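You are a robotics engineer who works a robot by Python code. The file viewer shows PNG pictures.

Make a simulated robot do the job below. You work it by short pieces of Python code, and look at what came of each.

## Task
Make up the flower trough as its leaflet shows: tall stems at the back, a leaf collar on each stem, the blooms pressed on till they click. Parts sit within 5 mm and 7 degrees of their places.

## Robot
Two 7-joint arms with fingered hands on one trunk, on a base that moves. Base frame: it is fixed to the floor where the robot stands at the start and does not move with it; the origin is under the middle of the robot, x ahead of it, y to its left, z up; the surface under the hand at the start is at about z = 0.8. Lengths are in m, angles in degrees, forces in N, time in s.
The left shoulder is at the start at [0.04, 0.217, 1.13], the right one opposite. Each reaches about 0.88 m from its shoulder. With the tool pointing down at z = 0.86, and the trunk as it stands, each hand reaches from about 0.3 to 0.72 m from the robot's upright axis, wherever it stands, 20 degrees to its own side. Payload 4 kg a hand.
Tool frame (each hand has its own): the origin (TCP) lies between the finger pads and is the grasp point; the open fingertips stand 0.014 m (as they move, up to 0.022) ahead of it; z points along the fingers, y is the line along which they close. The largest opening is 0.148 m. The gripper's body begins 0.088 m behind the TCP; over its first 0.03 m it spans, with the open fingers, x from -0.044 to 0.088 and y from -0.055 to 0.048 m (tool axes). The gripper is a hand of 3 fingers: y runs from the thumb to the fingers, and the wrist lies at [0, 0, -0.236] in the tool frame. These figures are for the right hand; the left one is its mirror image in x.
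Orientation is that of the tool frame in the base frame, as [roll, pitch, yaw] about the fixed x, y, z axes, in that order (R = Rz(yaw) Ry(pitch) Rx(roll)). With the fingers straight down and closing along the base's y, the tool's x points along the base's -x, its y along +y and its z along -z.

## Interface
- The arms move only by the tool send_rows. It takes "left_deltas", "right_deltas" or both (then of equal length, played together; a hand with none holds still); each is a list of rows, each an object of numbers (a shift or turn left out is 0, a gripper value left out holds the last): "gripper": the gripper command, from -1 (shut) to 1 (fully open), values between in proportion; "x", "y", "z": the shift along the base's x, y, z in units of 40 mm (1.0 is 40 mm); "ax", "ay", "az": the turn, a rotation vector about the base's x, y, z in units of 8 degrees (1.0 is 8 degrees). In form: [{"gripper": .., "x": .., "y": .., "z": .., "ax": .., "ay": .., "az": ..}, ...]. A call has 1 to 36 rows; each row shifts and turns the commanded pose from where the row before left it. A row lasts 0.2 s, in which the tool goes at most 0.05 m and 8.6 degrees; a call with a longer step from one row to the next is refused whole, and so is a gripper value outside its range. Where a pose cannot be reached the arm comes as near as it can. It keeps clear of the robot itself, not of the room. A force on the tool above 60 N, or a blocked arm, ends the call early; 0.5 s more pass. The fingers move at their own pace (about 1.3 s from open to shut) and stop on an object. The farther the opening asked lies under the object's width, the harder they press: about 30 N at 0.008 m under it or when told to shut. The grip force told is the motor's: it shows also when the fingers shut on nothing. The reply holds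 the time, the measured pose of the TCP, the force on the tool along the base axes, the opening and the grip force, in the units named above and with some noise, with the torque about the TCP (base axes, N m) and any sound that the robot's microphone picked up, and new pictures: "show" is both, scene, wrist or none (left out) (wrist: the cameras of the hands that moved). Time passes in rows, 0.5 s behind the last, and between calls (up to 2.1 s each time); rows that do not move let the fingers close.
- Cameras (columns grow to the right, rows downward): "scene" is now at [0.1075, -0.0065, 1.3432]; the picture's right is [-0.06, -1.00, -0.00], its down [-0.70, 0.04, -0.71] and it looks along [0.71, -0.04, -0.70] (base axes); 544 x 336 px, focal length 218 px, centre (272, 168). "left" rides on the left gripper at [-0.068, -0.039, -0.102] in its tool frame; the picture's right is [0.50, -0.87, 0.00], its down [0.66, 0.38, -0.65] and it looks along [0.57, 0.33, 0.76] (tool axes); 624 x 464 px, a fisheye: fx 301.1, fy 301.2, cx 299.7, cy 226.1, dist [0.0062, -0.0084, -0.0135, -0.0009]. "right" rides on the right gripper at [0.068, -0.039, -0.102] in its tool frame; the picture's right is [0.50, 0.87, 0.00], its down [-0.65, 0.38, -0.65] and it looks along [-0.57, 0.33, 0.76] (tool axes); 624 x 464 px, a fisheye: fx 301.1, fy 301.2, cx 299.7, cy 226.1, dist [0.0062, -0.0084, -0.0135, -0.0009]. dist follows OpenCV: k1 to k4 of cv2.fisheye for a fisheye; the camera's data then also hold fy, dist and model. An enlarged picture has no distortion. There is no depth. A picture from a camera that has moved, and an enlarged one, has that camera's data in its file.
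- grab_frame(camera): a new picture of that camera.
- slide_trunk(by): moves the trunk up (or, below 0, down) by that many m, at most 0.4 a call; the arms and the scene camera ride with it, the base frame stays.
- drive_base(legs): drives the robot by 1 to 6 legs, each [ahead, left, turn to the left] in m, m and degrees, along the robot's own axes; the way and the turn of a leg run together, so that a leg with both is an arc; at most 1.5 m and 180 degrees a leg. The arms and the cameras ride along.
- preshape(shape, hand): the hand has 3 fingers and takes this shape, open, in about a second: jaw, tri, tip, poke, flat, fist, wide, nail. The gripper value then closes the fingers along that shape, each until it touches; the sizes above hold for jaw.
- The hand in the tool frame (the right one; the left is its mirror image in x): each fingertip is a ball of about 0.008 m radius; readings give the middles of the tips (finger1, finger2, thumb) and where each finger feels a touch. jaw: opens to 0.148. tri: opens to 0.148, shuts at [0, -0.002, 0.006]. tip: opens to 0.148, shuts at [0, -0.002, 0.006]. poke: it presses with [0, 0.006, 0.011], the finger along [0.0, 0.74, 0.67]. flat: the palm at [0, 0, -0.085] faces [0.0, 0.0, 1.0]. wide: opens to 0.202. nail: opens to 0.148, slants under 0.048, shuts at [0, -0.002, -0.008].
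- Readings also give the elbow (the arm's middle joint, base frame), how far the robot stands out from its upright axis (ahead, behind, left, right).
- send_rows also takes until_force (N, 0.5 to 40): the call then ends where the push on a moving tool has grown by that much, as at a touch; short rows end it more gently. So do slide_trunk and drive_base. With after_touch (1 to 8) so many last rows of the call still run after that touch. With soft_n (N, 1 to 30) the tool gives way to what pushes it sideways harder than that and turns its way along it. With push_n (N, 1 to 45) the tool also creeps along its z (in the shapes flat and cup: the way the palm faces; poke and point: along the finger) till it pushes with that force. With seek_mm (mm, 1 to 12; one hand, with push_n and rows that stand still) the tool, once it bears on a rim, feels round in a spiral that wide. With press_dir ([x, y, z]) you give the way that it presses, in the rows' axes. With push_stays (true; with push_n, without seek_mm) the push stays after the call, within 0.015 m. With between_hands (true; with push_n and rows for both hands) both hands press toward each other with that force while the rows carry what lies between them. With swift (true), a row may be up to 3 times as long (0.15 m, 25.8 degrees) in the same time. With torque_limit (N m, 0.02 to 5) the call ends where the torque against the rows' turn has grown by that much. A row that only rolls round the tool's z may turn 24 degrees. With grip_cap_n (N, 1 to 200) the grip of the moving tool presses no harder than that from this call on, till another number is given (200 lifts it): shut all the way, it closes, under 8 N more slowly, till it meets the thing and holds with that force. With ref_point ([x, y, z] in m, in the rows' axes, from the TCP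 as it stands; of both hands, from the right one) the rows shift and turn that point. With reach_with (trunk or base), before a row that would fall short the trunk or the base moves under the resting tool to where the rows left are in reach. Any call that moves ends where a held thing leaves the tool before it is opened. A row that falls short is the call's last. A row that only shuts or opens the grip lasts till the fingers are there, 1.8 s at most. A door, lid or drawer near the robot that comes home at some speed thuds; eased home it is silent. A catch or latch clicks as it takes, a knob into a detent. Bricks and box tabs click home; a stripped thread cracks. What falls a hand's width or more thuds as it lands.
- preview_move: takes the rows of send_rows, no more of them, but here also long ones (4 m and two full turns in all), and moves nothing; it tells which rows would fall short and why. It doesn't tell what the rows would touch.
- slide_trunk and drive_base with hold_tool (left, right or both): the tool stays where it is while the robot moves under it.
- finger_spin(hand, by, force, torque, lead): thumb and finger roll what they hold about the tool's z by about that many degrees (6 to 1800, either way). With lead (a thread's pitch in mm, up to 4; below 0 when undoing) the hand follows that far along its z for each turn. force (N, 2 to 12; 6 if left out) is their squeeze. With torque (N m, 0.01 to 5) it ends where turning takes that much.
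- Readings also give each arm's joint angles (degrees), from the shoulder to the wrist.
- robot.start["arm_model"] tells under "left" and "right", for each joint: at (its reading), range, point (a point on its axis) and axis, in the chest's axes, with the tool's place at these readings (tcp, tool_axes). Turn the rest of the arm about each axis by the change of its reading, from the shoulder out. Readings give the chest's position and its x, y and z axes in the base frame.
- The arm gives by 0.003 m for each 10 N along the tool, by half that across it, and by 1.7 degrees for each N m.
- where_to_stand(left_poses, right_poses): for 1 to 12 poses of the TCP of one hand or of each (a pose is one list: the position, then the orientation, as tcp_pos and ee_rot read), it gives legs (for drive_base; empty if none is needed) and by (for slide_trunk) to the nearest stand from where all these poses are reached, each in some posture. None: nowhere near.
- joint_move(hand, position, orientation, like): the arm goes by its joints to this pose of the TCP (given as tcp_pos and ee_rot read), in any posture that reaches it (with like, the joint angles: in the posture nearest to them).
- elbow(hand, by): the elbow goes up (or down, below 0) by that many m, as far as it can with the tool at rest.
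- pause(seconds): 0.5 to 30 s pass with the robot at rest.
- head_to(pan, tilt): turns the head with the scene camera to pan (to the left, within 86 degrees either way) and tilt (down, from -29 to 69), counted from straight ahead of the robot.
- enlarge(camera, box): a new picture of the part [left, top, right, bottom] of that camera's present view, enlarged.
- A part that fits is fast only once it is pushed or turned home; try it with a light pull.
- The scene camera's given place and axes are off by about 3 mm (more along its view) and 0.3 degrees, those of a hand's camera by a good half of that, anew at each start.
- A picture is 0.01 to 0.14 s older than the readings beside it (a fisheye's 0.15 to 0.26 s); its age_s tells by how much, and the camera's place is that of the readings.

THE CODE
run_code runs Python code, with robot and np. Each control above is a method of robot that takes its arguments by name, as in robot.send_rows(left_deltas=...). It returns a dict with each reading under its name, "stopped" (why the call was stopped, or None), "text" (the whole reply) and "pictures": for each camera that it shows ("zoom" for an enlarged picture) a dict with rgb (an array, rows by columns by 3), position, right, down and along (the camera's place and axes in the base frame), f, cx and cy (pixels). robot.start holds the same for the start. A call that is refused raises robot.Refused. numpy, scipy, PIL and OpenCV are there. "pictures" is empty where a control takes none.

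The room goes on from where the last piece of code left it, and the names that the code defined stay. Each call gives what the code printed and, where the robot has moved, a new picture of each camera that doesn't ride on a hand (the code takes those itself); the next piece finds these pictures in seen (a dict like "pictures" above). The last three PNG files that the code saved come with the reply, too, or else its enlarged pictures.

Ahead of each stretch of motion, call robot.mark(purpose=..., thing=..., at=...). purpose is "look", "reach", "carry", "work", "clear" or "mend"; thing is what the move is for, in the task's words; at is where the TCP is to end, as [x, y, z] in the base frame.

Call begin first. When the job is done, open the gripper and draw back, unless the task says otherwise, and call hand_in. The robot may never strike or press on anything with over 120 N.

Request:
begin()

```text
The code runs in /workdir/runs/start0.
t: 0.0
left_tcp_pos: [0.451, 0.0346, 1.0676]
left_ee_rot: [179.9, 0.0, 180.0]
left_ft_force: [0.0, -0.2, 0.2]
left_moment: [0.01, 0.04, 0.03]
left_width: 0.1479
left_grip_force: 0.0
left_shape: jaw
left_fingertips: [[-0.0709, 0.0412, 0.0054], [0.0708, 0.0408, 0.0058], [-0.0001, -0.0818, 0.0062]]
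left_joint angles: [115.5, 18.3, -92.9, 96.5, -102.6, 112.9, -48.9]
left_elbow: [0.3615, 0.3002, 1.2796]
right_tcp_pos: [0.4196, -0.312, 1.1419]
right_ee_rot: [179.9, -0.1, 179.9]
right_ft_force: [0.2, 0.0, -0.2]
right_moment: [0.01, -0.02, 0.03]
right_width: 0.1479
right_grip_force: 0.1
right_shape: jaw
right_fingertips: [[0.0709, 0.0405, 0.0061], [-0.0706, 0.0415, 0.0062], [0.0, -0.0821, 0.0054]]
right_joint angles: [122.3, 54.0, -87.7, 101.3, -125.6, 149.3, 81.8]
right_elbow: [0.2398, -0.4946, 1.2579]
trunk travel left (down, up): [-0.3, 0.206]
robot x, y, heading: [-0.0013, -0.0034, -0.2]
stands out: [0.546, 0.276, 0.36, 0.565]
chest position: [0.0044, -0.0007, 1.1295]
chest axes: [[1.0, 0.0, -0.0043], [0.0, 1.0, 0.0012], [0.0043, -0.0012, 1.0]]
head pan, tilt: [-3.4, 44.3]
at 0 s; pictures: scene
```

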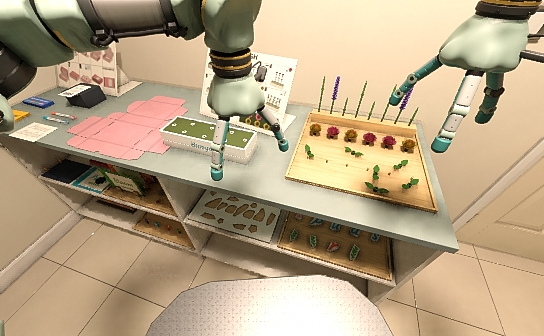

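```python
from PIL import Image
import cv2, os
print(robot.start.keys())
print(robot.start['arm_model'])
def save(p,name):
    Image.fromarray(np.asarray(p['rgb']).astype(np.uint8)).save(name)
r=robot.enlarge(camera='scene',box=[190,40,310,170])
save(r['pictures']['zoom'],'a.png')
print({k:v for k,v in r['pictures']['zoom'].items() if k!='rgb'}, r['pictures']['zoom']['rgb'].shape)
r=robot.enlarge(camera='scene',box=[280,65,450,220])
save(r['pictures']['zoom'],'b.png')
r=robot.grab_frame(camera='left')
save(r['pictures']['left'],'c.png')
print({k:v for k,v in r['pictures']['left'].items() if k!='rgb'})
```

```text
dict_keys(['stopped', 'text', 't', 'left_tcp_pos', 'left_ee_rot', 'left_ft_force', 'left_moment', 'left_width', 'left_grip_force', 'left_shape', 'left_fingertips', 'left_joint angles', 'left_elbow', 'right_tcp_pos', 'right_ee_rot', 'right_ft_force', 'right_moment', 'right_width', 'right_grip_force', 'right_shape', 'right_fingertips', 'right_joint angles', 'right_elbow', 'trunk travel left (down, up)', 'robot x, y, heading', 'stands out', 'chest position', 'chest axes', 'head pan, tilt', 'pictures', 'arm_model'])
{'left': {'at': [115.53, 18.25, -92.88, 96.47, -102.57, 112.92, -48.86], 'range': [[-66.0, 170.0], [-23.0, 147.0], [-147.0, 147.0], [2.0, 144.0], [-164.0, 164.0], [-164.0, 164.0], [-172.0, 172.0]], 'point': [[0.0351, 0.1478, 0.0008], [0.0351, 0.2179, 0.0007], [0.1288, 0.2523, 0.0459], [0.3566, 0.304, 0.1542], [0.4014, 0.2233, 0.1708], [0.4402, 0.0386, 0.1793], [0.4406, 0.0385, 0.1243]], 'axis': [[0.0, -1.0, 0.0012], [-0.4349, 0.0011, 0.9005], [-0.8552, -0.3137, -0.4127], [0.4202, 0.0466, -0.9062], [-0.2052, 0.9777, -0.0449], [0.5652, 0.6533, 0.5037], [-0.0078, 0.0014, 1.0]], 'slides': [False, False, False, False, False, False, False], 'tcp': [0.442, 0.0382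, -0.0564], 'tool_axes': [[-1.0, -0.0008, -0.0078], [-0.0008, 1.0, -0.0014], [0.0078, -0.0014, -1.0]]}, 'right': {'at': [122.3, 54.01, -87.68, 101.26, -125.63, 149.26, 81.78], 'range': [[-66.0, 170.0], [-23.0, 147.0], [-147.0, 147.0], [2.0, 144.0], [-164.0, 164.0], [-164.0, 164.0], [-172.0, 172.0]], 'point': [[0.0351, -0.145, 0.0012], [0.0351, -0.2152, 0.0012], [0.0894, -0.3038, 0.036], [0.2359, -0.4929, 0.1311], [0.3033, -0.448, 0.1785], [0.4072, -0.3093, 0.2536], [0.4076, -0.3094, 0.1986]], 'axis': [[0.0, -1.0, 0.0012], [0.5379, -0.001, -0.843], [0.4953, -0.8088, 0.3171], [-0.5651, -0.0228, 0.8247], [0.5503, 0.7344, 0.3974], [0.1277, 0.8562, -0.5006], [0.0077, -0.0016, -1.0]], 'slides': [False, False, False, False, False, False, False], 'tcp': [0.409, -0.3097, 0.0179], 'tool_axes': [[-1.0, 0.0001, -0.0077], [0.0002, 1.0, -0.0016], [0.0077, -0.0016, -1.0]]}}
{'position': array([ 0.1075, -0.0065,  1.3432]), 'right': array([-0.0596, -0.9982, -0.001 ]), 'down': array([-0.6998,  0.0425, -0.7131]), 'along': array([ 0.7119, -0.0419, -0.7011]), 'f': 562.6, 'cx': 328.9, 'cy': 330.8, 'age_s': 0.019} (336, 544, 3)
{'position': array([ 0.5184, -0.0033,  1.171 ]), 'right': array([-0.4993, -0.8664, -0.0012]), 'down': array([-0.6548,  0.3766,  0.6553]), 'along': array([-0.5672,  0.3279, -0.7554]), 'f': 301.1, 'cx': 299.7, 'cy': 226.1, 'fy': 301.2, 'dist': array([ 0.0062, -0.0084, -0.0135, -0.0009]), 'model': 'fisheye', 'age_s': 0.203}
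at 0 s; pictures: a.png, b.png, c.png
```

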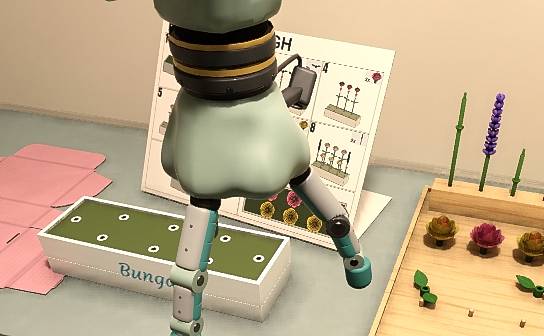

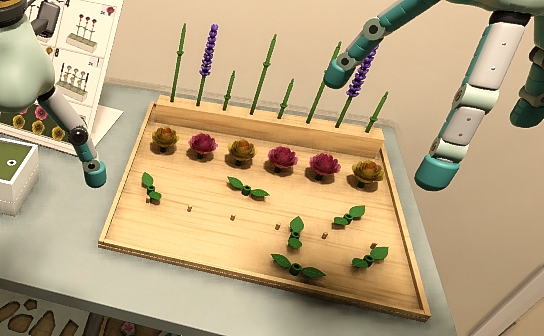

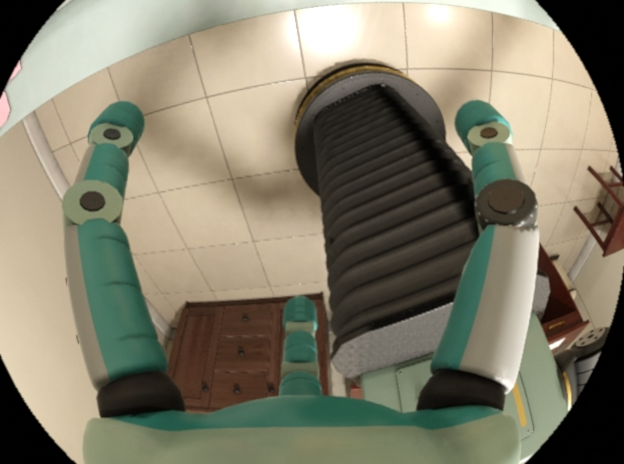

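```python
from scipy.spatial.transform import Rotation as Rot
def ray(p,u,v):
    if p.get('model')=='fisheye':
        K=np.array([[p['f'],0,p['cx']],[0,p['fy'],p['cy']],[0,0,1]])
        q=cv2.fisheye.undistortPoints(np.array([[[u,v]]],float),K,np.array(p['dist'],float))[0,0]
        x,y=q
    else:
        x=(u-p['cx'])/p['f']; y=(v-p['cy'])/p['f']
    d=np.array(p['right'])*x+np.array(p['down'])*y+np.array(p['along'])
    return np.array(p['position'],float), d/np.linalg.norm(d)
def onz(p,u,v,z):
    o,d=ray(p,u,v); return o+d*(z-o[2])/d[2]
def proj(p,P):
    P=np.array(P,float)-np.array(p['position'])
    c=np.array([P@np.array(p['right']),P@np.array(p['down']),P@np.array(p['along'])])
    if p.get('model')=='fisheye':
        rr=np.hypot(c[0],c[1]); th=np.arctan2(rr,c[2]); k=p['dist']
        td=th*(1+k[0]*th**2+k[1]*th**4+k[2]*th**6+k[3]*th**8)
        return np.array([p['cx']+p['f']*td*c[0]/rr,p['cy']+p['fy']*td*c[1]/rr])
    return np.array([p['cx']+p['f']*c[0]/c[2],p['cy']+p['f']*c[1]/c[2]])
def tri(rays):
    A=np.zeros((3,3));b=np.zeros(3)
    for o,d in rays:
        M=np.eye(3)-np.outer(d,d);A+=M;b+=M@o
    P=np.linalg.solve(A,b)
    return P,[float(np.linalg.norm(np.cross(P-o,d))) for o,d in rays]
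def zoom(cam,box,name=None,scale=1):
    p=robot.enlarge(camera=cam,box=[int(b) for b in box])['pictures']['zoom']
    if name:
        im=Image.fromarray(np.asarray(p['rgb']).astype(np.uint8))
        if scale!=1: im=im.resize((int(im.width*scale),int(im.height*scale)),Image.LANCZOS)
        im.save(name)
    return p
np.set_printoptions(precision=4,suppress=True,linewidth=150)
S0=robot.start['pictures']['scene']
for n,(u,v) in dict(trayFL=(286,178),trayFR=(437,212),trayBL=(311,112),trayBR=(415,127),trFL=(165,143),trFR=(246,165),tabFR=(458,249),tabF=(160,175)).items():
    print(n,onz(S0,u,v,0.8))
r=robot.grab_frame(camera='right')
save(r['pictures']['right'],'c.png')
z1=zoom('scene',[155,108,265,176],'a.png',2)
z2=zoom('scene',[295,70,385,160],'b.png',2)
```

```text
trayFL [ 0.6078 -0.0836  0.8   ]
trayFR [ 0.4448 -0.5137  0.8   ]
trayBL [ 1.0319 -0.2495  0.8   ]
trayBR [ 0.8777 -0.6819  0.8   ]
trFL [0.8288 0.3832 0.8   ]
trFR [0.6802 0.0538 0.8   ]
tabFR [ 0.3325 -0.5001  0.8   ]
tabF [0.6481 0.3486 0.8   ]
at 0 s; pictures: c.png, a.png, b.png
```

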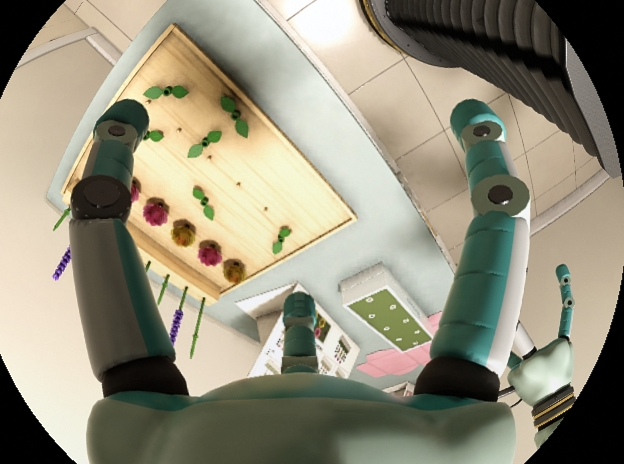

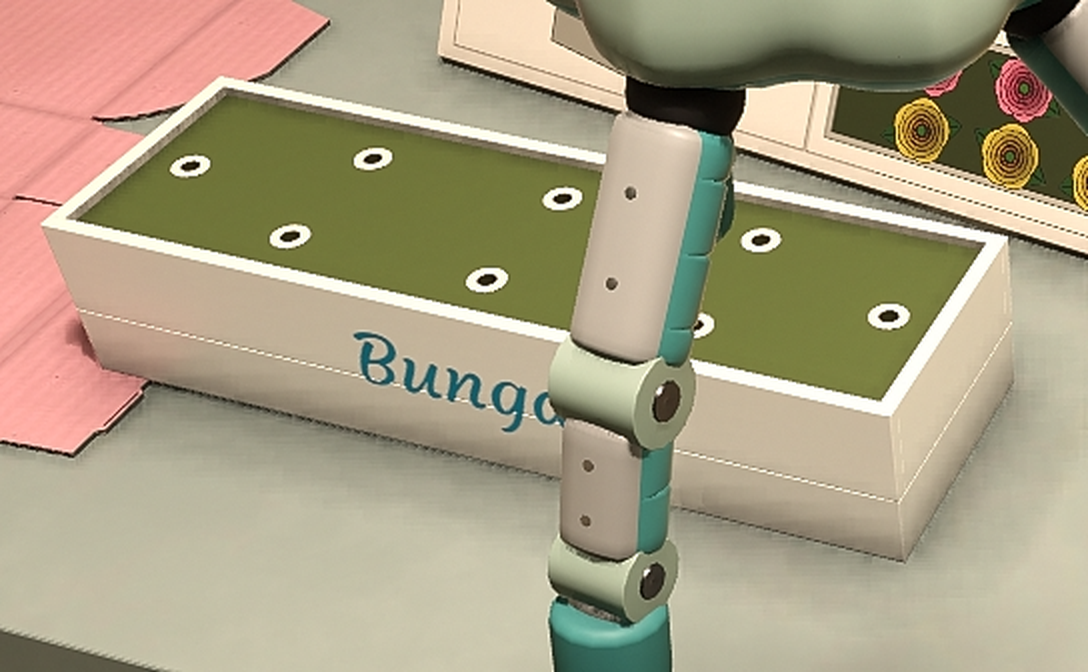

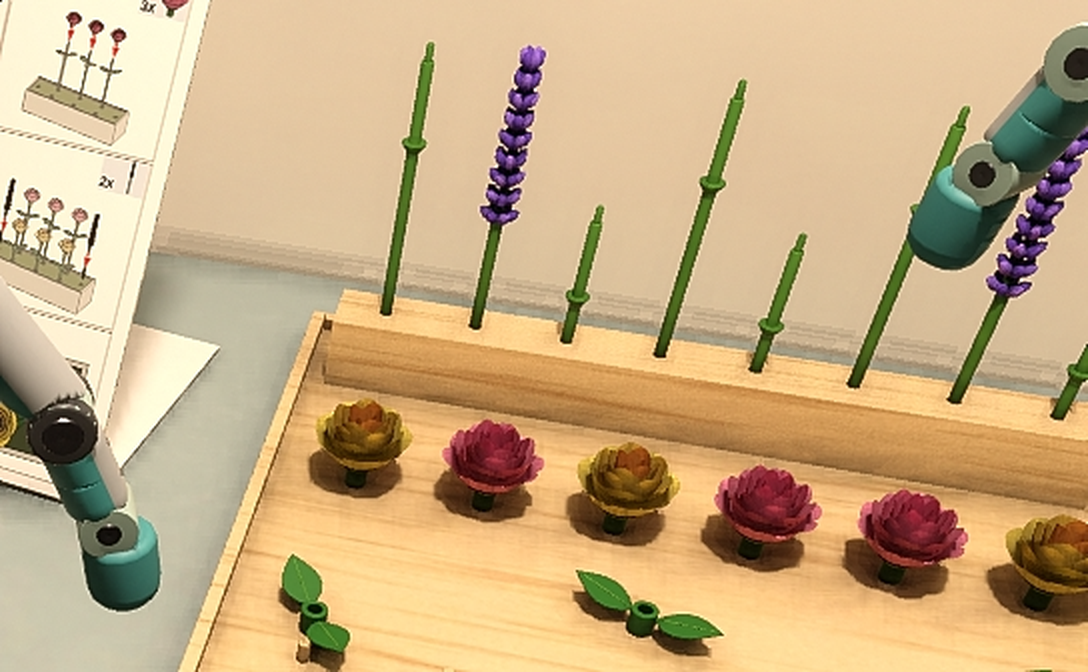

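```python
R0=r['pictures']['right']
print(tri([ray(S0,286,176),ray(R0,356,218)]))
print(tri([ray(S0,437,210),ray(R0,174,25)]))
zr=zoom('right',[325,250,445,370],'a.png',2)
print({k:v for k,v in zr.items() if k!='rgb'})
print({k:v for k,v in z1.items() if k!='rgb'})
z3=zoom('scene',[280,135,445,220],'b.png',2)
z4=zoom('right',[120,10,370,320],'c.png',2)
```

```text
(array([ 0.6064, -0.0834,  0.81  ]), [0.001022958570671633, 0.0010229585706714854])
(array([ 0.4402, -0.5017,  0.8175]), [0.0004159123547296587, 0.0004159123547296196])
{'position': array([ 0.3518, -0.3532,  1.2436]), 'right': array([-0.5001,  0.866 ,  0.0007]), 'down': array([0.6559, 0.3783, 0.6533]), 'along': array([ 0.5654,  0.3272, -0.7571]), 'f': 1275.5, 'cx': -107.9, 'cy': -101.1, 'age_s': 0.223}
{'position': array([ 0.1075, -0.0065,  1.3432]), 'right': array([-0.0596, -0.9982, -0.001 ]), 'down': array([-0.6998,  0.0425, -0.7131]), 'along': array([ 0.7119, -0.0419, -0.7011]), 'f': 1075.6, 'cx': 578.4, 'cy': 296.5, 'age_s': 0.019}
at 0 s; pictures: a.png, b.png, c.png
```

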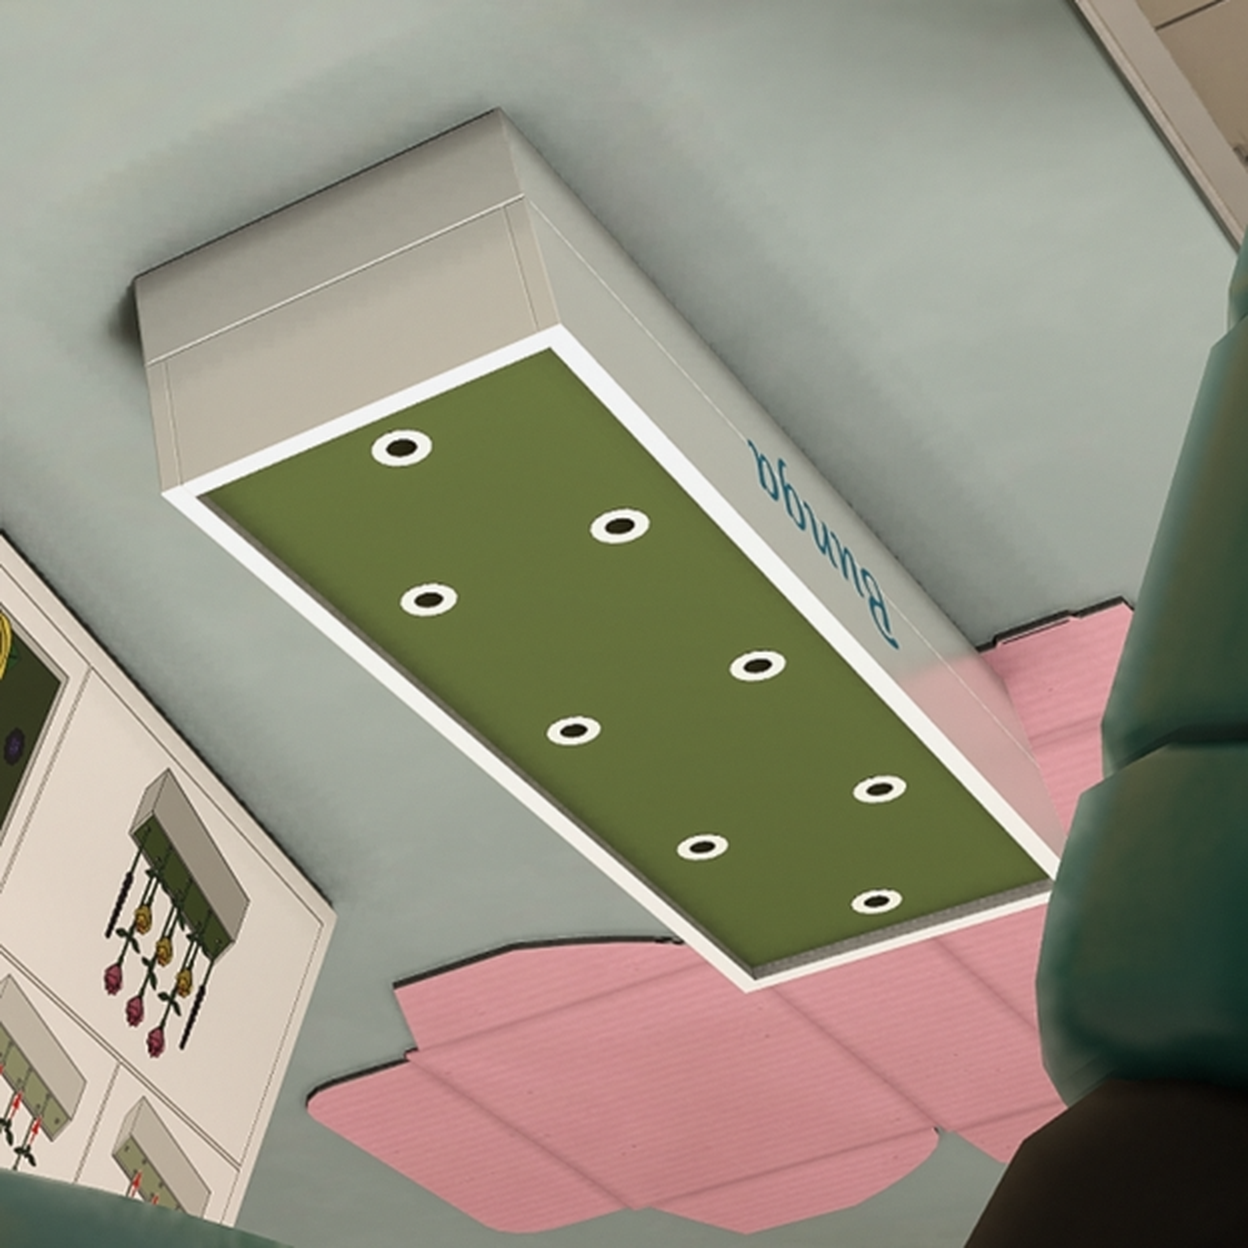

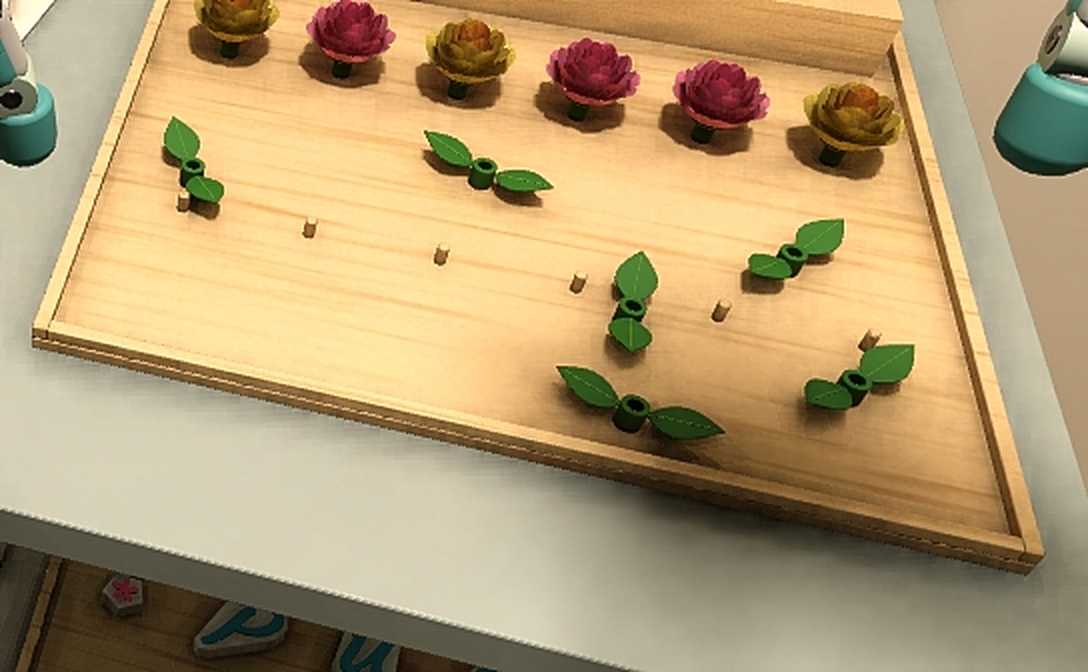

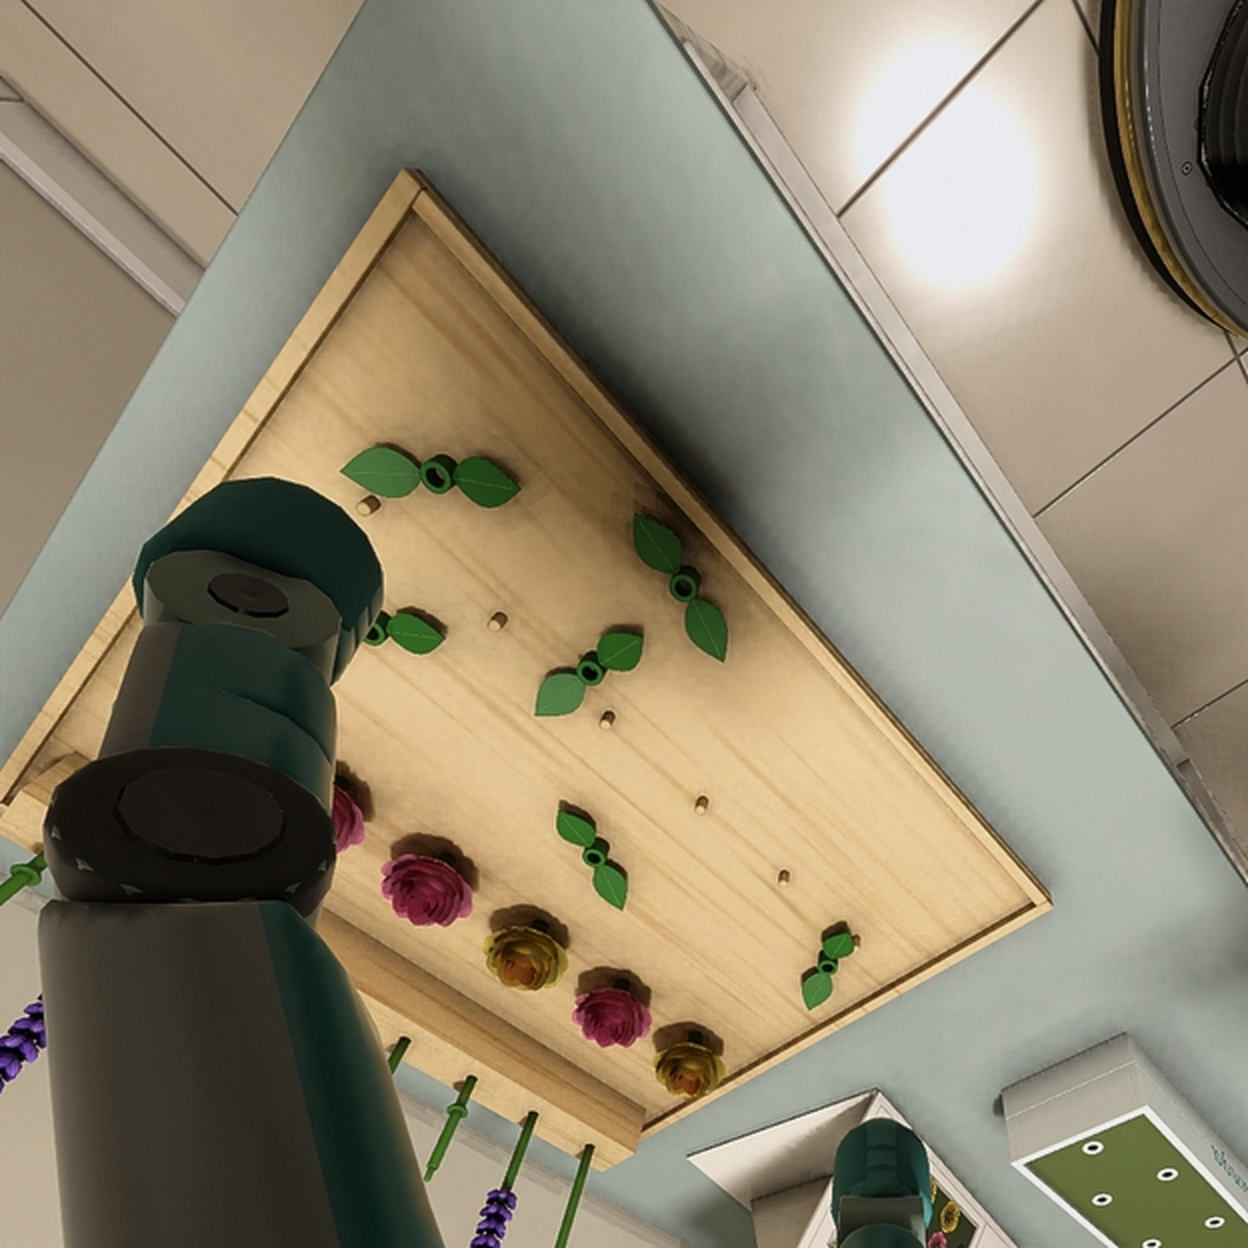

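```python
def rz(p,u,v,s=2): return ray(p,(u+0.5)/s-0.5,(v+0.5)/s-0.5)
pairs={'hL':((190,166),(876,901)),'hB1':((372,159),(702,847)),'hB2':((562,198),(574,730)),'hB3':((761,239),(428,600)),'hR':((888,316),(401,447)),
'hF1':((290,236),(880,789)),'hF2':((487,279),(757,665)),
'topFR':((891,414),(561,324)),'topBR':((1007,236),(162,492)),'topBL':((220,76),(748,992)),'botFR':((905,561),(499,108))}
PT={}
for k,(a,b) in pairs.items():
    P,e=tri([rz(z1,*a),rz(zr,*b)]);PT[k]=P;print(k,P,np.round(e,4))
pairs={'c1':((193,166),(827,967)),'c2':((483,166),(594,857)),'c3':((631,306),(589,672)),'c4':((632,405),(683,587)),'c5':((793,253),(374,634)),'c6':((855,380),(436,476)),
'b1':((236,5),(689,1074)),'b2':((351,27),(611,1019)),'b3':((471,45),(524,962)),'b4':((594,65),(426,893)),'trayFL':((33,332),(1052,903)),'trayFR':((1044,556),(404,168))}
for k,(a,b) in pairs.items():
    P,e=tri([rz(z3,*a),rz(z4,*b)]);PT[k]=P;print(k,P,np.round(e,4))
pairs={'s1':((386,314),(589,1147)),'s2':((475,327),(532,1114)),'s3':((567,342),(471,1078)),'s3top':((600,206),(429,1178)),'s3ring':((577,297),(457,1111)),'s4':((660,356),(404,1040))}
for k,(a,b) in pairs.items():
    P,e=tri([rz(z2,*a),rz(z4,*b)]);PT[k]=P;print(k,P,np.round(e,4))
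th=np.radians(-20.4); n=np.array([np.cos(th),np.sin(th),0]); l=np.array([-np.sin(th),np.cos(th),0])
for k,P in PT.items(): print(k, round(P@n,3),round(P@l,3),round(P[2],3))
```

```text
hL [0.859  0.3347 0.8647] [0. 0.]
hB1 [0.8607 0.2637 0.8641] [0.0001 0.0001]
hB2 [0.8281 0.184  0.864 ] [0.0001 0.0001]
hB3 [0.7963 0.1044 0.8637] [0. 0.]
hR [0.746  0.0547 0.8628] [0.0001 0.0001]
hF1 [0.8078 0.284  0.8647] [0.0001 0.0001]
hF2 [0.7761 0.2046 0.8641] [0.0002 0.0002]
topFR [0.6837 0.0513 0.8675] [0.0003 0.0003]
topBR [0.7883 0.0105 0.8664] [0.0003 0.0003]
topBL [0.9186 0.3361 0.8695] [0.0001 0.0001]
botFR [0.6846 0.0525 0.7971] [0. 0.]
c1 [ 0.7215 -0.1821  0.8159] [0.0001 0.0001]
c2 [ 0.7122 -0.3469  0.8147] [0.0005 0.0005]
c3 [ 0.5977 -0.3861  0.8156] [0.0008 0.0008]
c4 [ 0.5323 -0.36    0.8162] [0.001 0.001]
c5 [ 0.6297 -0.4857  0.8177] [0. 0.]
c6 [ 0.5407 -0.4738  0.8171] [0.0009 0.0009]
b1 [ 0.8436 -0.2283  0.8401] [0.0002 0.0002]
b2 [ 0.8199 -0.2947  0.8371] [0.0005 0.0005]
b3 [ 0.7938 -0.36    0.8395] [0.0005 0.0005]
b4 [ 0.7677 -0.425   0.84  ] [0.0015 0.0015]
trayFL [ 0.6057 -0.0795  0.8081] [0.0003 0.0003]
trayFR [ 0.4396 -0.5073  0.8138] [0.0005 0.0005]
s1 [ 0.9564 -0.2643  0.8445] [0.0011 0.0011]
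s2 [ 0.9389 -0.3135  0.8439] [0.0007 0.0007]
s3 [ 0.9189 -0.3624  0.844 ] [0.0007 0.0007]
s3top [ 0.9159 -0.3604  0.9281] [0.0006 0.0006]
s3ring [ 0.9195 -0.3618  0.8725] [0.0005 0.0005]
s4 [ 0.9011 -0.4114  0.8438] [0.0007 0.0007]
hL 0.688 0.613 0.865
hB1 0.715 0.547 0.864
hB2 0.712 0.461 0.864
hB3 0.71 0.375 0.864
hR 0.68 0.311 0.863
hF1 0.658 0.548 0.865
hF2 0.656 0.462 0.864
topFR 0.623 0.286 0.867
topBR 0.735 0.285 0.866
topBL 0.744 0.635 0.87
botFR 0.623 0.288 0.797
c1 0.74 0.081 0.816
c2 0.788 -0.077 0.815
c3 0.695 -0.154 0.816
c4 0.624 -0.152 0.816
c5 0.76 -0.236 0.818
c6 0.672 -0.256 0.817
b1 0.87 0.08 0.84
b2 0.871 0.01 0.837
b3 0.869 -0.061 0.84
b4 0.868 -0.131 0.84
trayFL 0.595 0.137 0.808
trayFR 0.589 -0.322 0.814
s1 0.989 0.086 0.845
s2 0.989 0.033 0.844
s3 0.988 -0.019 0.844
s3top 0.984 -0.019 0.928
s3ring 0.988 -0.019 0.872
s4 0.988 -0.071 0.844
at 0 s; pictures: none, as the robot has not moved
```

```python
from scipy.optimize import least_squares
AM=robot.start['arm_model']
def fk(side,q,full=False):
    m=AM[side]; R=np.eye(3); t=np.zeros(3); pts=[]; axs=[]
    for i in range(7):
        p=np.array(m['point'][i]); a=np.array(m['axis'][i]); a=a/np.linalg.norm(a)
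        pts.append(R@p+t); axs.append(R@a)
        Ri=Rot.from_rotvec(a*np.radians(q[i]-m['at'][i])).as_matrix()
        t=R@(p-Ri@p)+t; R=R@Ri
    P=R@np.array(m['tcp'])+t; T=R@np.array(m['tool_axes']).T
    return (P,T,np.array(pts),np.array(axs)) if full else (P,T)
def ik(side,P,T,q0,iters=60,wq=0.0):
    lo,hi=np.array(AM[side]['range']).T; lo=lo+3; hi=hi-3
    q=np.clip(np.array(q0,float),lo,hi)
    for it in range(iters):
        p,t,pts,axs=fk(side,q,True)
        e=np.r_[P-p,0.2*Rot.from_matrix(T@t.T).as_rotvec()]
        if np.linalg.norm(e)<2e-4: break
        J=np.vstack([np.cross(axs,p-pts).T,0.2*axs.T])
        free=np.ones(7,bool)
        for _ in range(3):
            Jf=J*free
            dq=np.degrees(Jf.T@np.linalg.solve(Jf@Jf.T+3e-4*np.eye(6),e))
            bad=((q>=hi)&(dq>0))|((q<=lo)&(dq<0))
            if not bad.any(): break
            free&=~bad
        m=np.abs(dq).max()
        if m>15: dq*=15/m
        q=np.clip(q+dq,lo,hi)
    return q,np.linalg.norm(e)
for s in ['left','right']:
    p,t,pts,axs=fk(s,AM[s]['at'],True)
    print(s,np.linalg.norm(pts[3]-pts[1]),np.linalg.norm(pts[5]-pts[3]),np.linalg.norm(p-pts[5]))
    for qq in ([0,0,0,0,0,0,0],[90,0,0,10,0,0,0],[90,0,0,10,0,90,0]):
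        p,t,pts,axs=fk(s,qq,True); print(qq,p,t[:,2],pts[3],pts[5])
th=np.radians(-21); n=np.array([np.cos(th),np.sin(th),0]); l=np.array([-np.sin(th),np.cos(th),0]); up=np.array([0,0,1.])
def NL(a,b,z): return a*n+b*l+z*up
def toNL(P): return np.array([P@n,P@l,P[2]])
for k,P in PT.items(): print(k,toNL(P))
print(toNL(onz(S0,458,249,0.797)),toNL(onz(S0,160,175,0.797)))
def eul(T): return list(Rot.from_matrix(T).as_euler('xyz',degrees=True))
def Rside(head,pitch):
    h=np.radians(head); p=np.radians(pitch)
    z=np.array([np.cos(h)*np.cos(p),np.sin(h)*np.cos(p),-np.sin(p)])
    x=np.array([np.cos(h)*np.sin(p),np.sin(h)*np.sin(p),np.cos(p)])
    return np.c_[x,np.cross(z,x),z]
print(robot.where_to_stand(right_poses=[list(NL(0.99,-0.27,0.92))+eul(Rside(-40,15)),list(NL(0.99,0.09,0.95))+eul(Rside(-21,15)),list(PT['hB1']+[0,0,0.12])+eul(Rside(10,15))]))
zoom('scene',[200,50,300,140],'a.png',2);
```

```text
left 0.36652109079833317 0.279385271623255 0.23570721244798598
[0, 0, 0, 0, 0, 0, 0] [ 0.0389  0.2169 -0.878 ] [ 0.0045 -0.0011 -1.    ] [ 0.0667  0.2175 -0.3644] [ 0.0379  0.2171 -0.6423]
[90, 0, 0, 10, 0, 0, 0] [0.9109 0.2181 0.0942] [0.984  0.0003 0.1781] [0.4002 0.218  0.0324] [0.6789 0.218  0.0522]
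[90, 0, 0, 10, 0, 90, 0] [0.7007 0.3203 0.2634] [0.092  0.4343 0.8961] [0.4002 0.218  0.0324] [0.6789 0.218  0.0522]
right 0.366485934245777 0.2793902288914199 0.23570721244798598
[0, 0, 0, 0, 0, 0, 0] [ 0.0389 -0.2162 -0.8774] [ 0.0044 -0.0013 -1.    ] [ 0.0667 -0.2156 -0.3638] [ 0.0378 -0.2158 -0.6417]
[90, 0, 0, 10, 0, 0, 0] [ 0.9108 -0.215   0.0947] [0.9841 0.0001 0.1779] [ 0.4002 -0.2151  0.0329] [ 0.6789 -0.215   0.0527]
[90, 0, 0, 10, 0, 90, 0] [ 0.7005 -0.3168  0.2642] [ 0.0921 -0.432   0.8972] [ 0.4002 -0.2151  0.0329] [ 0.6789 -0.215   0.0527]
hL [0.682  0.6203 0.8647]
hB1 [0.7091 0.5547 0.8641]
hB2 [0.7072 0.4685 0.864 ]
hB3 [0.706  0.3829 0.8637]
hR [0.6769 0.3184 0.8628]
hF1 [0.6524 0.5546 0.8647]
hF2 [0.6512 0.4691 0.8641]
topFR [0.6199 0.2929 0.8675]
topBR [0.7322 0.2923 0.8664]
topBL [0.7371 0.643  0.8695]
botFR [0.6203 0.2943 0.7971]
c1 [0.7389 0.0886 0.8159]
c2 [ 0.7892 -0.0686  0.8147]
c3 [ 0.6964 -0.1463  0.8156]
c4 [ 0.6259 -0.1453  0.8162]
c5 [ 0.762  -0.2277  0.8177]
c6 [ 0.6746 -0.2486  0.8171]
b1 [0.8694 0.0892 0.8401]
b2 [0.8711 0.0187 0.8371]
b3 [ 0.8701 -0.0516  0.8395]
b4 [ 0.869  -0.1216  0.84  ]
trayFL [0.5939 0.1428 0.8081]
trayFR [ 0.5922 -0.316   0.8138]
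s1 [0.9876 0.096  0.8445]
s2 [0.9889 0.0438 0.8439]
s3 [ 0.9878 -0.0091  0.844 ]
s3top [ 0.9842 -0.0082  0.9281]
s3ring [ 0.9881 -0.0083  0.8725]
s4 [ 0.9887 -0.0611  0.8438]
[ 0.4917 -0.3498  0.797 ] [0.4822 0.5606 0.797 ]
{'stopped': None, 'text': 'legs: [[0.225, 0.075, 0.0]]\nby: 0.0', 'legs': [[0.225, 0.075, 0.0]], 'by': 0.0, 'pictures': {}}
at 0 s; pictures: scene, a.png
```

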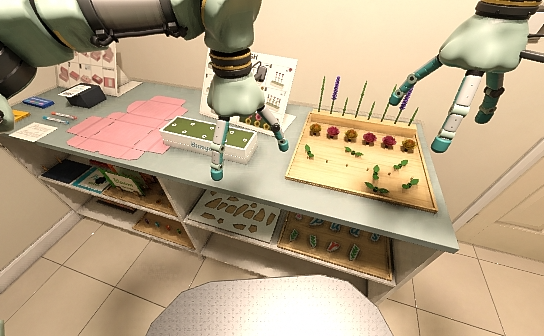

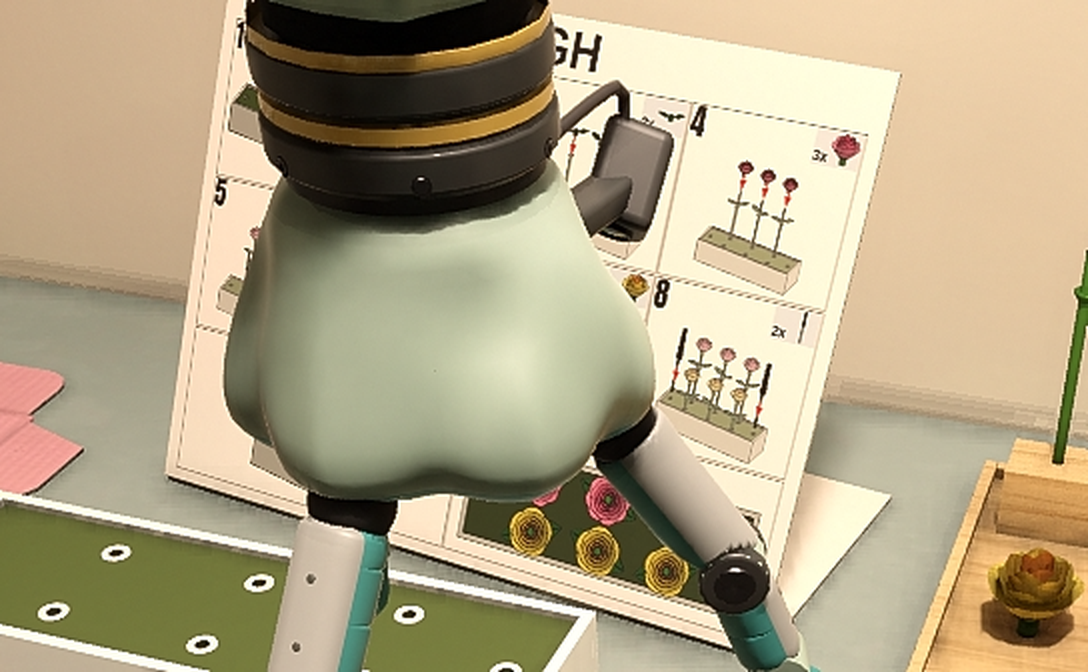

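```python
zl=zoom('left',[270,30,470,230],'a.png',1)
def chest_of(bx,by,hd,cz=1.13):
    Rb=Rot.from_euler('z',hd,degrees=True).as_matrix()
    return np.array([bx,by,cz])+Rb@np.array([0.005,0,0]),Rb
def Rdown(yaw):  # yaw: heading of tool x
    h=np.radians(yaw); x=np.array([np.cos(h),np.sin(h),0]); z=np.array([0,0,-1.]); return np.c_[x,np.cross(z,x),z]
def test(bn,bl,hd,cz,poses,side='right',verbose=True):
    b=NL(bn,bl,0); C,Rb=chest_of(b[0],b[1],hd,cz); out=[]
    for name,P,T in poses:
        best=None
        for q0 in ([60,20,-30,50,0,40,0],[90,40,-80,60,-100,100,60],[80,30,-60,40,90,-60,0],[70,20,-40,40,-60,60,-60]):
            q,e=ik(side,Rb.T@(P-C),Rb.T@T,q0)
            if best is None or e<best[1]-1e-4: best=(q,e)
            if e<1e-3: break
        el=Rb@fk(side,best[0],True)[2][3]+C
        out.append(best[1])
        if verbose: print('%-8s'%name,np.round(best[0]),round(best[1],4),'elbow',toNL(el).round(2))
    return out
poses=[('s1',NL(.988,.096,.95),Rside(-21,15)),('s8',NL(.988,-.27,.91),Rside(-42,15)),('hB1s',NL(.709,.555,.98),Rside(20,15)),('hLs',NL(.68,.62,.96),Rside(15,15)),('hRs',NL(.68,.32,.96),Rside(0,15)),('hF3s',NL(.65,.38,.92),Rside(0,15)),
('c4',NL(.626,-.145,.81),Rdown(180)),('c5',NL(.76,-.228,.81),Rdown(180)),('b5',NL(.87,-.192,.84),Rdown(180)),('b6',NL(.87,-.262,.84),Rdown(180)),('hB1d',NL(.709,.555,1.07),Rdown(250)),('hB3d',NL(.709,.383,1.07),Rdown(250))]
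for cfg in [(0.17,0.25,10,1.17),(0.17,0.22,20,1.17)]:
    print(cfg); test(*cfg,poses)
```

```text
(0.17, 0.25, 10, 1.17)
s1       [ 57. -12.  75.  98.  22. -63.  42.] 0.0001 elbow [0.56 0.28 0.98]
s8       [ 47.  27.  85.  67.  28. -50.  40.] 0.0 elbow [0.61 0.04 0.96]
hB1s     [ 20. -20. -13. 113.   6. -72. 106.] 0.0001 elbow [0.37 0.27 0.86]
hLs      [ 22. -20. -27. 100. -15. -68. 129.] 0.0 elbow [0.38 0.28 0.87]
hRs      [ -3. -20.  -2. 141.  -0. -68. 101.] 0.0178 elbow [0.26 0.2  0.83]
hF3s     [ -9. -20. -14. 135. -15. -63. 111.] 0.0001 elbow [0.23 0.19 0.83]
c4       [-30. 123. -50. 114. -49.   8.  76.] 0.0 elbow [ 0.57 -0.13  1.32]
c5       [ 35.  94. -68.  72. -95.  71.  55.] 0.0 elbow [ 0.51 -0.22  1.18]
b5       [  80.   73. -102.   38. -100.   89.   37.] 0.0001 elbow [ 0.6  -0.14  1.14]
b6       [  66.   66.  -57.   11.  107.  -97. -108.] 0.0105 elbow [ 0.62 -0.11  1.12]
hB1d     [ 116.   -8. -140.   39.  -63.  101.   30.] 0.0001 elbow [0.56 0.32 1.31]
hB3d     [ 129.   23. -132.   87.  -76.   86.   50.] 0.0001 elbow [0.62 0.13 1.37]
(0.17, 0.22, 20, 1.17)
s1       [ 56.  -6.  82. 104.  24. -67.  43.] 0.0001 elbow [0.57 0.29 0.97]
s8       [ 40.  31.  93.  75.  31. -56.  44.] 0.0 elbow [0.63 0.05 0.94]
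hB1s     [ 20. -20.  -5. 116.   3. -72. 105.] 0.0001 elbow [0.37 0.28 0.86]
hLs      [ 22. -20. -18. 102. -19. -67. 127.] 0.0 elbow [0.37 0.29 0.87]
hRs      [ -5. -20.   1. 141. -12. -63. 107.] 0.0273 elbow [0.26 0.18 0.83]
hF3s     [ -8. -20.  -9. 137. -21. -64. 116.] 0.0001 elbow [0.24 0.17 0.83]
c4       [-18. 121. -70. 119.   5.   0.  25.] 0.0 elbow [ 0.6  -0.13  1.32]
c5       [-11. 109. -63.  79. -36.  39.  41.] 0.0 elbow [ 0.6  -0.16  1.26]
b5       [  30.   89.  -53.   53. -101.   85.   46.] 0.0002 elbow [ 0.6  -0.17  1.16]
b6       [  28.   82.  -38.   28. -113.   95.   23.] 0.0002 elbow [ 0.62 -0.15  1.12]
hB1d     [ 119.    2. -142.   48.  -62.   95.   37.] 0.0 elbow [0.59 0.31 1.33]
hB3d     [ 132.   31. -136.   92.  -78.   85.   55.] 0.0 elbow [0.64 0.12 1.37]
at 0 s; pictures: a.png
```

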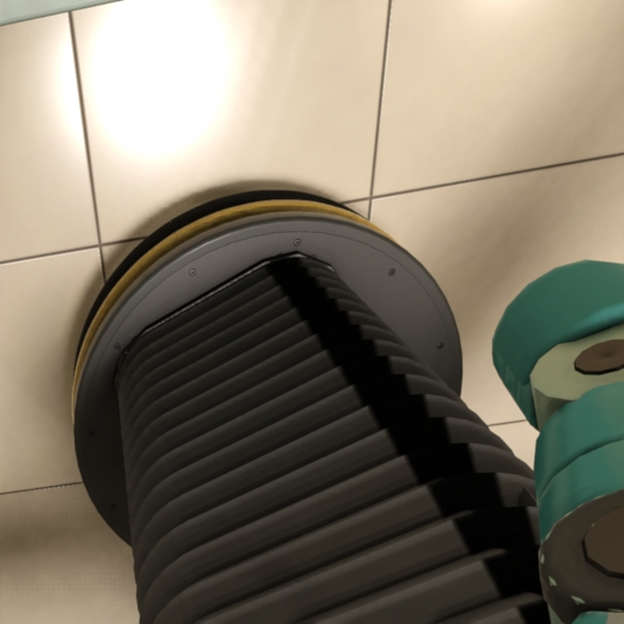

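```python
pts=[(74,420),(92,350),(160,268),(230,224),(300,212),(370,229),(430,280),(462,360),(97,505)]
f=lambda x:[np.hypot(*(onz(zl,u,v,x[0])[:2]-[-.001,-.003]))-x[1] for u,v in pts]
s=least_squares(f,[0.2,0.27]);print(s.x,s.fun)
for z in (0.03,0.06,0.1): print(z,[round(np.hypot(*onz(zl,u,v,z)[:2]),3) for u,v in [(160,228),(250,190),(100,296)]])
def Rtilt(head,tilt,yaw):
    # top-down frame with tool x heading yaw, then leaned by tilt so that the fingers point toward 'head'
    h=np.radians(head); ax=np.array([np.sin(h),-np.cos(h),0])
    return Rot.from_rotvec(ax*np.radians(tilt)).as_matrix()@Rdown(yaw)
print(Rtilt(0,20,180)[:,2])
poses=[('s1',NL(.988,.096,.95),Rside(-15,15)),('s8',NL(.988,-.27,.91),Rside(-35,15)),('hB1s',NL(.709,.555,.98),Rside(35,15)),('hLs',NL(.68,.62,.96),Rside(25,15)),('hRs',NL(.68,.32,.96),Rside(35,15)),('hF3s',NL(.65,.38,.92),Rside(30,15)),('hF1s',NL(.65,.555,.92),Rside(25,15)),
('c4',NL(.626,-.145,.81),Rdown(180)),('c5',NL(.76,-.228,.81),Rdown(180)),('b5',NL(.87,-.192,.84),Rdown(180)),('b6',NL(.87,-.262,.84),Rtilt(-45,25,180)),('hB1d',NL(.709,.555,1.07),Rdown(250)),('hB3d',NL(.709,.383,1.07),Rdown(250))]
for cfg in [(0.17,0.22,10,1.2),(0.17,0.22,20,1.2),(0.17,0.2,30,1.2)]:
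    print(cfg); test(*cfg,poses)
```

```text
[0.2343 0.2719] [ 0.0043  0.0016 -0.0029  0.0022  0.0014 -0.0029 -0.0069 -0.0009  0.0041]
0.03 [np.float64(0.26), np.float64(0.264), np.float64(0.263)]
0.06 [np.float64(0.267), np.float64(0.269), np.float64(0.267)]
0.1 [np.float64(0.276), np.float64(0.277), np.float64(0.274)]
[ 0.342   0.     -0.9397]
(0.17, 0.22, 10, 1.2)
s1       [ 48. -10.  68.  94.  28. -63.  46.] 0.0 elbow [0.54 0.23 0.97]
s8       [ 35.  27.  76.  66.  40. -50.  45.] 0.0 elbow [ 0.58 -0.01  0.95]
hB1s     [ 21. -20.  -4. 106.  28. -69.  84.] 0.0 elbow [0.38 0.24 0.89]
hLs      [ 22. -20. -22.  94.  -5. -56. 113.] 0.0 elbow [0.38 0.25 0.9 ]
hRs      [  1.  -1.  15. 136.  65. -86.  87.] 0.0 elbow [0.35 0.08 0.84]
hF3s     [ -4. -20.  10. 132.  47. -75.  70.] 0.0 elbow [0.26 0.16 0.85]
hF1s     [  8. -20. -18. 107.  -1. -52. 100.] 0.0 elbow [0.31 0.21 0.87]
c4       [-46. 126. -40. 115. -48.  -2.  85.] 0.0 elbow [ 0.61 -0.13  1.32]
c5       [ 40.  91. -74.  75. -97.  68.  62.] 0.0 elbow [ 0.52 -0.25  1.19]
b5       [  79.   72. -107.   43.  -95.   82.   45.] 0.0001 elbow [ 0.61 -0.16  1.17]
b6       [  44.   89.  -74.   71. -115.   50.   80.] 0.0001 elbow [ 0.53 -0.24  1.18]
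hB1d     [ 107.  -15. -144.   20.  -65.  109.   22.] 0.0002 elbow [0.55 0.33 1.28]
hB3d     [ 125.   18. -133.   84.  -73.   81.   51.] 0.0001 elbow [0.62 0.13 1.39]
(0.17, 0.22, 20, 1.2)
s1       [ 45.  -2.  74. 101.  33. -69.  51.] 0.0 elbow [0.55 0.24 0.95]
s8       [ 23.  34.  85.  68.  45. -52.  50.] 0.0 elbow [ 0.58 -0.01  0.94]
hB1s     [ 19. -20.   8. 115.  31. -74.  81.] 0.0 elbow [0.37 0.27 0.89]
hLs      [ 18. -20. -10. 103.  -4. -58. 106.] 0.0 elbow [0.36 0.27 0.89]
hRs      [ -5.   1.  26. 141.  68. -84.  88.] 0.0013 elbow [0.35 0.07 0.84]
hF3s     [ -6. -19.  20. 138.  50. -75.  71.] 0.0001 elbow [0.26 0.16 0.85]
hF1s     [  5. -20.  -8. 114.   1. -54.  97.] 0.0 elbow [0.3  0.22 0.86]
c4       [-21. 116. -67. 116.   8.  -2.  24.] 0.0 elbow [ 0.61 -0.13  1.32]
c5       [-17. 106. -59.  77. -35.  37.  41.] 0.0 elbow [ 0.6  -0.16  1.27]
b5       [ 29.  87. -55.  50. -98.  81.  46.] 0.0001 elbow [ 0.61 -0.17  1.17]
b6       [-33. 109. -49.  74.  -8.   9.  34.] 0.0002 elbow [ 0.62 -0.14  1.27]
hB1d     [ 117.    3. -142.   52.  -62.   90.   41.] 0.0001 elbow [0.59 0.3  1.35]
hB3d     [ 130.   32. -136.   94.  -79.   81.   59.] 0.0 elbow [0.65 0.12 1.39]
(0.17, 0.2, 30, 1.2)
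s1       [ 42.   4.  81. 105.  36. -73.  54.] 0.0 elbow [0.56 0.25 0.93]
s8       [ 11.  36.  97.  71.  49. -53.  53.] 0.0 elbow [ 0.58 -0.01  0.93]
hB1s     [ 20. -20.  19. 119.  31. -77.  79.] 0.0 elbow [0.37 0.28 0.89]
hLs      [ 18. -20.   0. 108.  -4. -58. 103.] 0.0 elbow [0.35 0.28 0.88]
hRs      [ -9.  -0.  38. 141.  72. -79.  83.] 0.0141 elbow [0.35 0.06 0.84]
hF3s     [ -8. -19.  28. 141.  49. -72.  73.] 0.0001 elbow [0.27 0.15 0.85]
hF1s     [  5. -20.   1. 118.  -0. -54.  97.] 0.0 elbow [0.31 0.22 0.86]
c4       [  7. 115. -98. 118.   2.  -4.  27.] 0.0001 elbow [ 0.62 -0.14  1.32]
c5       [-16. 107. -82.  80.   9.  33.   9.] 0.0 elbow [ 0.66 -0.11  1.28]
b5       [-23. 103. -56.  56. -29.  54.  33.] 0.0002 elbow [ 0.67 -0.1   1.25]
b6       [  5. 107. -89.  77.  10.   7.  16.] 0.0001 elbow [ 0.64 -0.13  1.28]
hB1d     [ 121.   14. -144.   62.  -64.   86.   49.] 0.0001 elbow [0.62 0.3  1.37]
hB3d     [ 135.   43. -140.  101.  -85.   84.   64.] 0.0002 elbow [0.68 0.12 1.38]
at 0 s; pictures: none, as the robot has not moved
```

```python
zb=zoom('scene',[130,160,440,330],'a.png',2)
for uv in [(190,254),(250,275),(378,300),(100,222)]:
    print([toNL(onz(S0,*uv,z)) for z in (0.0,0.08)])
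print(robot.preview_move(left_deltas=[dict(x=-1,y=5)]))
```

```text
[array([0.5152, 0.7047, 0.    ]), array([0.4907, 0.6646, 0.08  ])]
[array([0.5121, 0.2989, 0.    ]), array([0.4877, 0.283 , 0.08  ])]
[array([ 0.6018, -0.4131, -0.    ]), array([ 0.5721, -0.3866,  0.08  ])]
[array([0.524 , 1.4363, 0.    ]), array([0.4989, 1.3527, 0.08  ])]
{'stopped': None, 'text': 'every row is in reach\nleft fingertips at the last pose, as now bent (base frame): [[0.481, 0.278, 1.063], [0.339, 0.278, 1.063], [0.41, 0.155, 1.063]]', 'every row is in reach': '', 'left fingertips at the last pose, as now bent (base frame)': [[0.481, 0.278, 1.063], [0.339, 0.278, 1.063], [0.41, 0.155, 1.063]], 'pictures': {}}
at 0 s; pictures: scene, a.png
```

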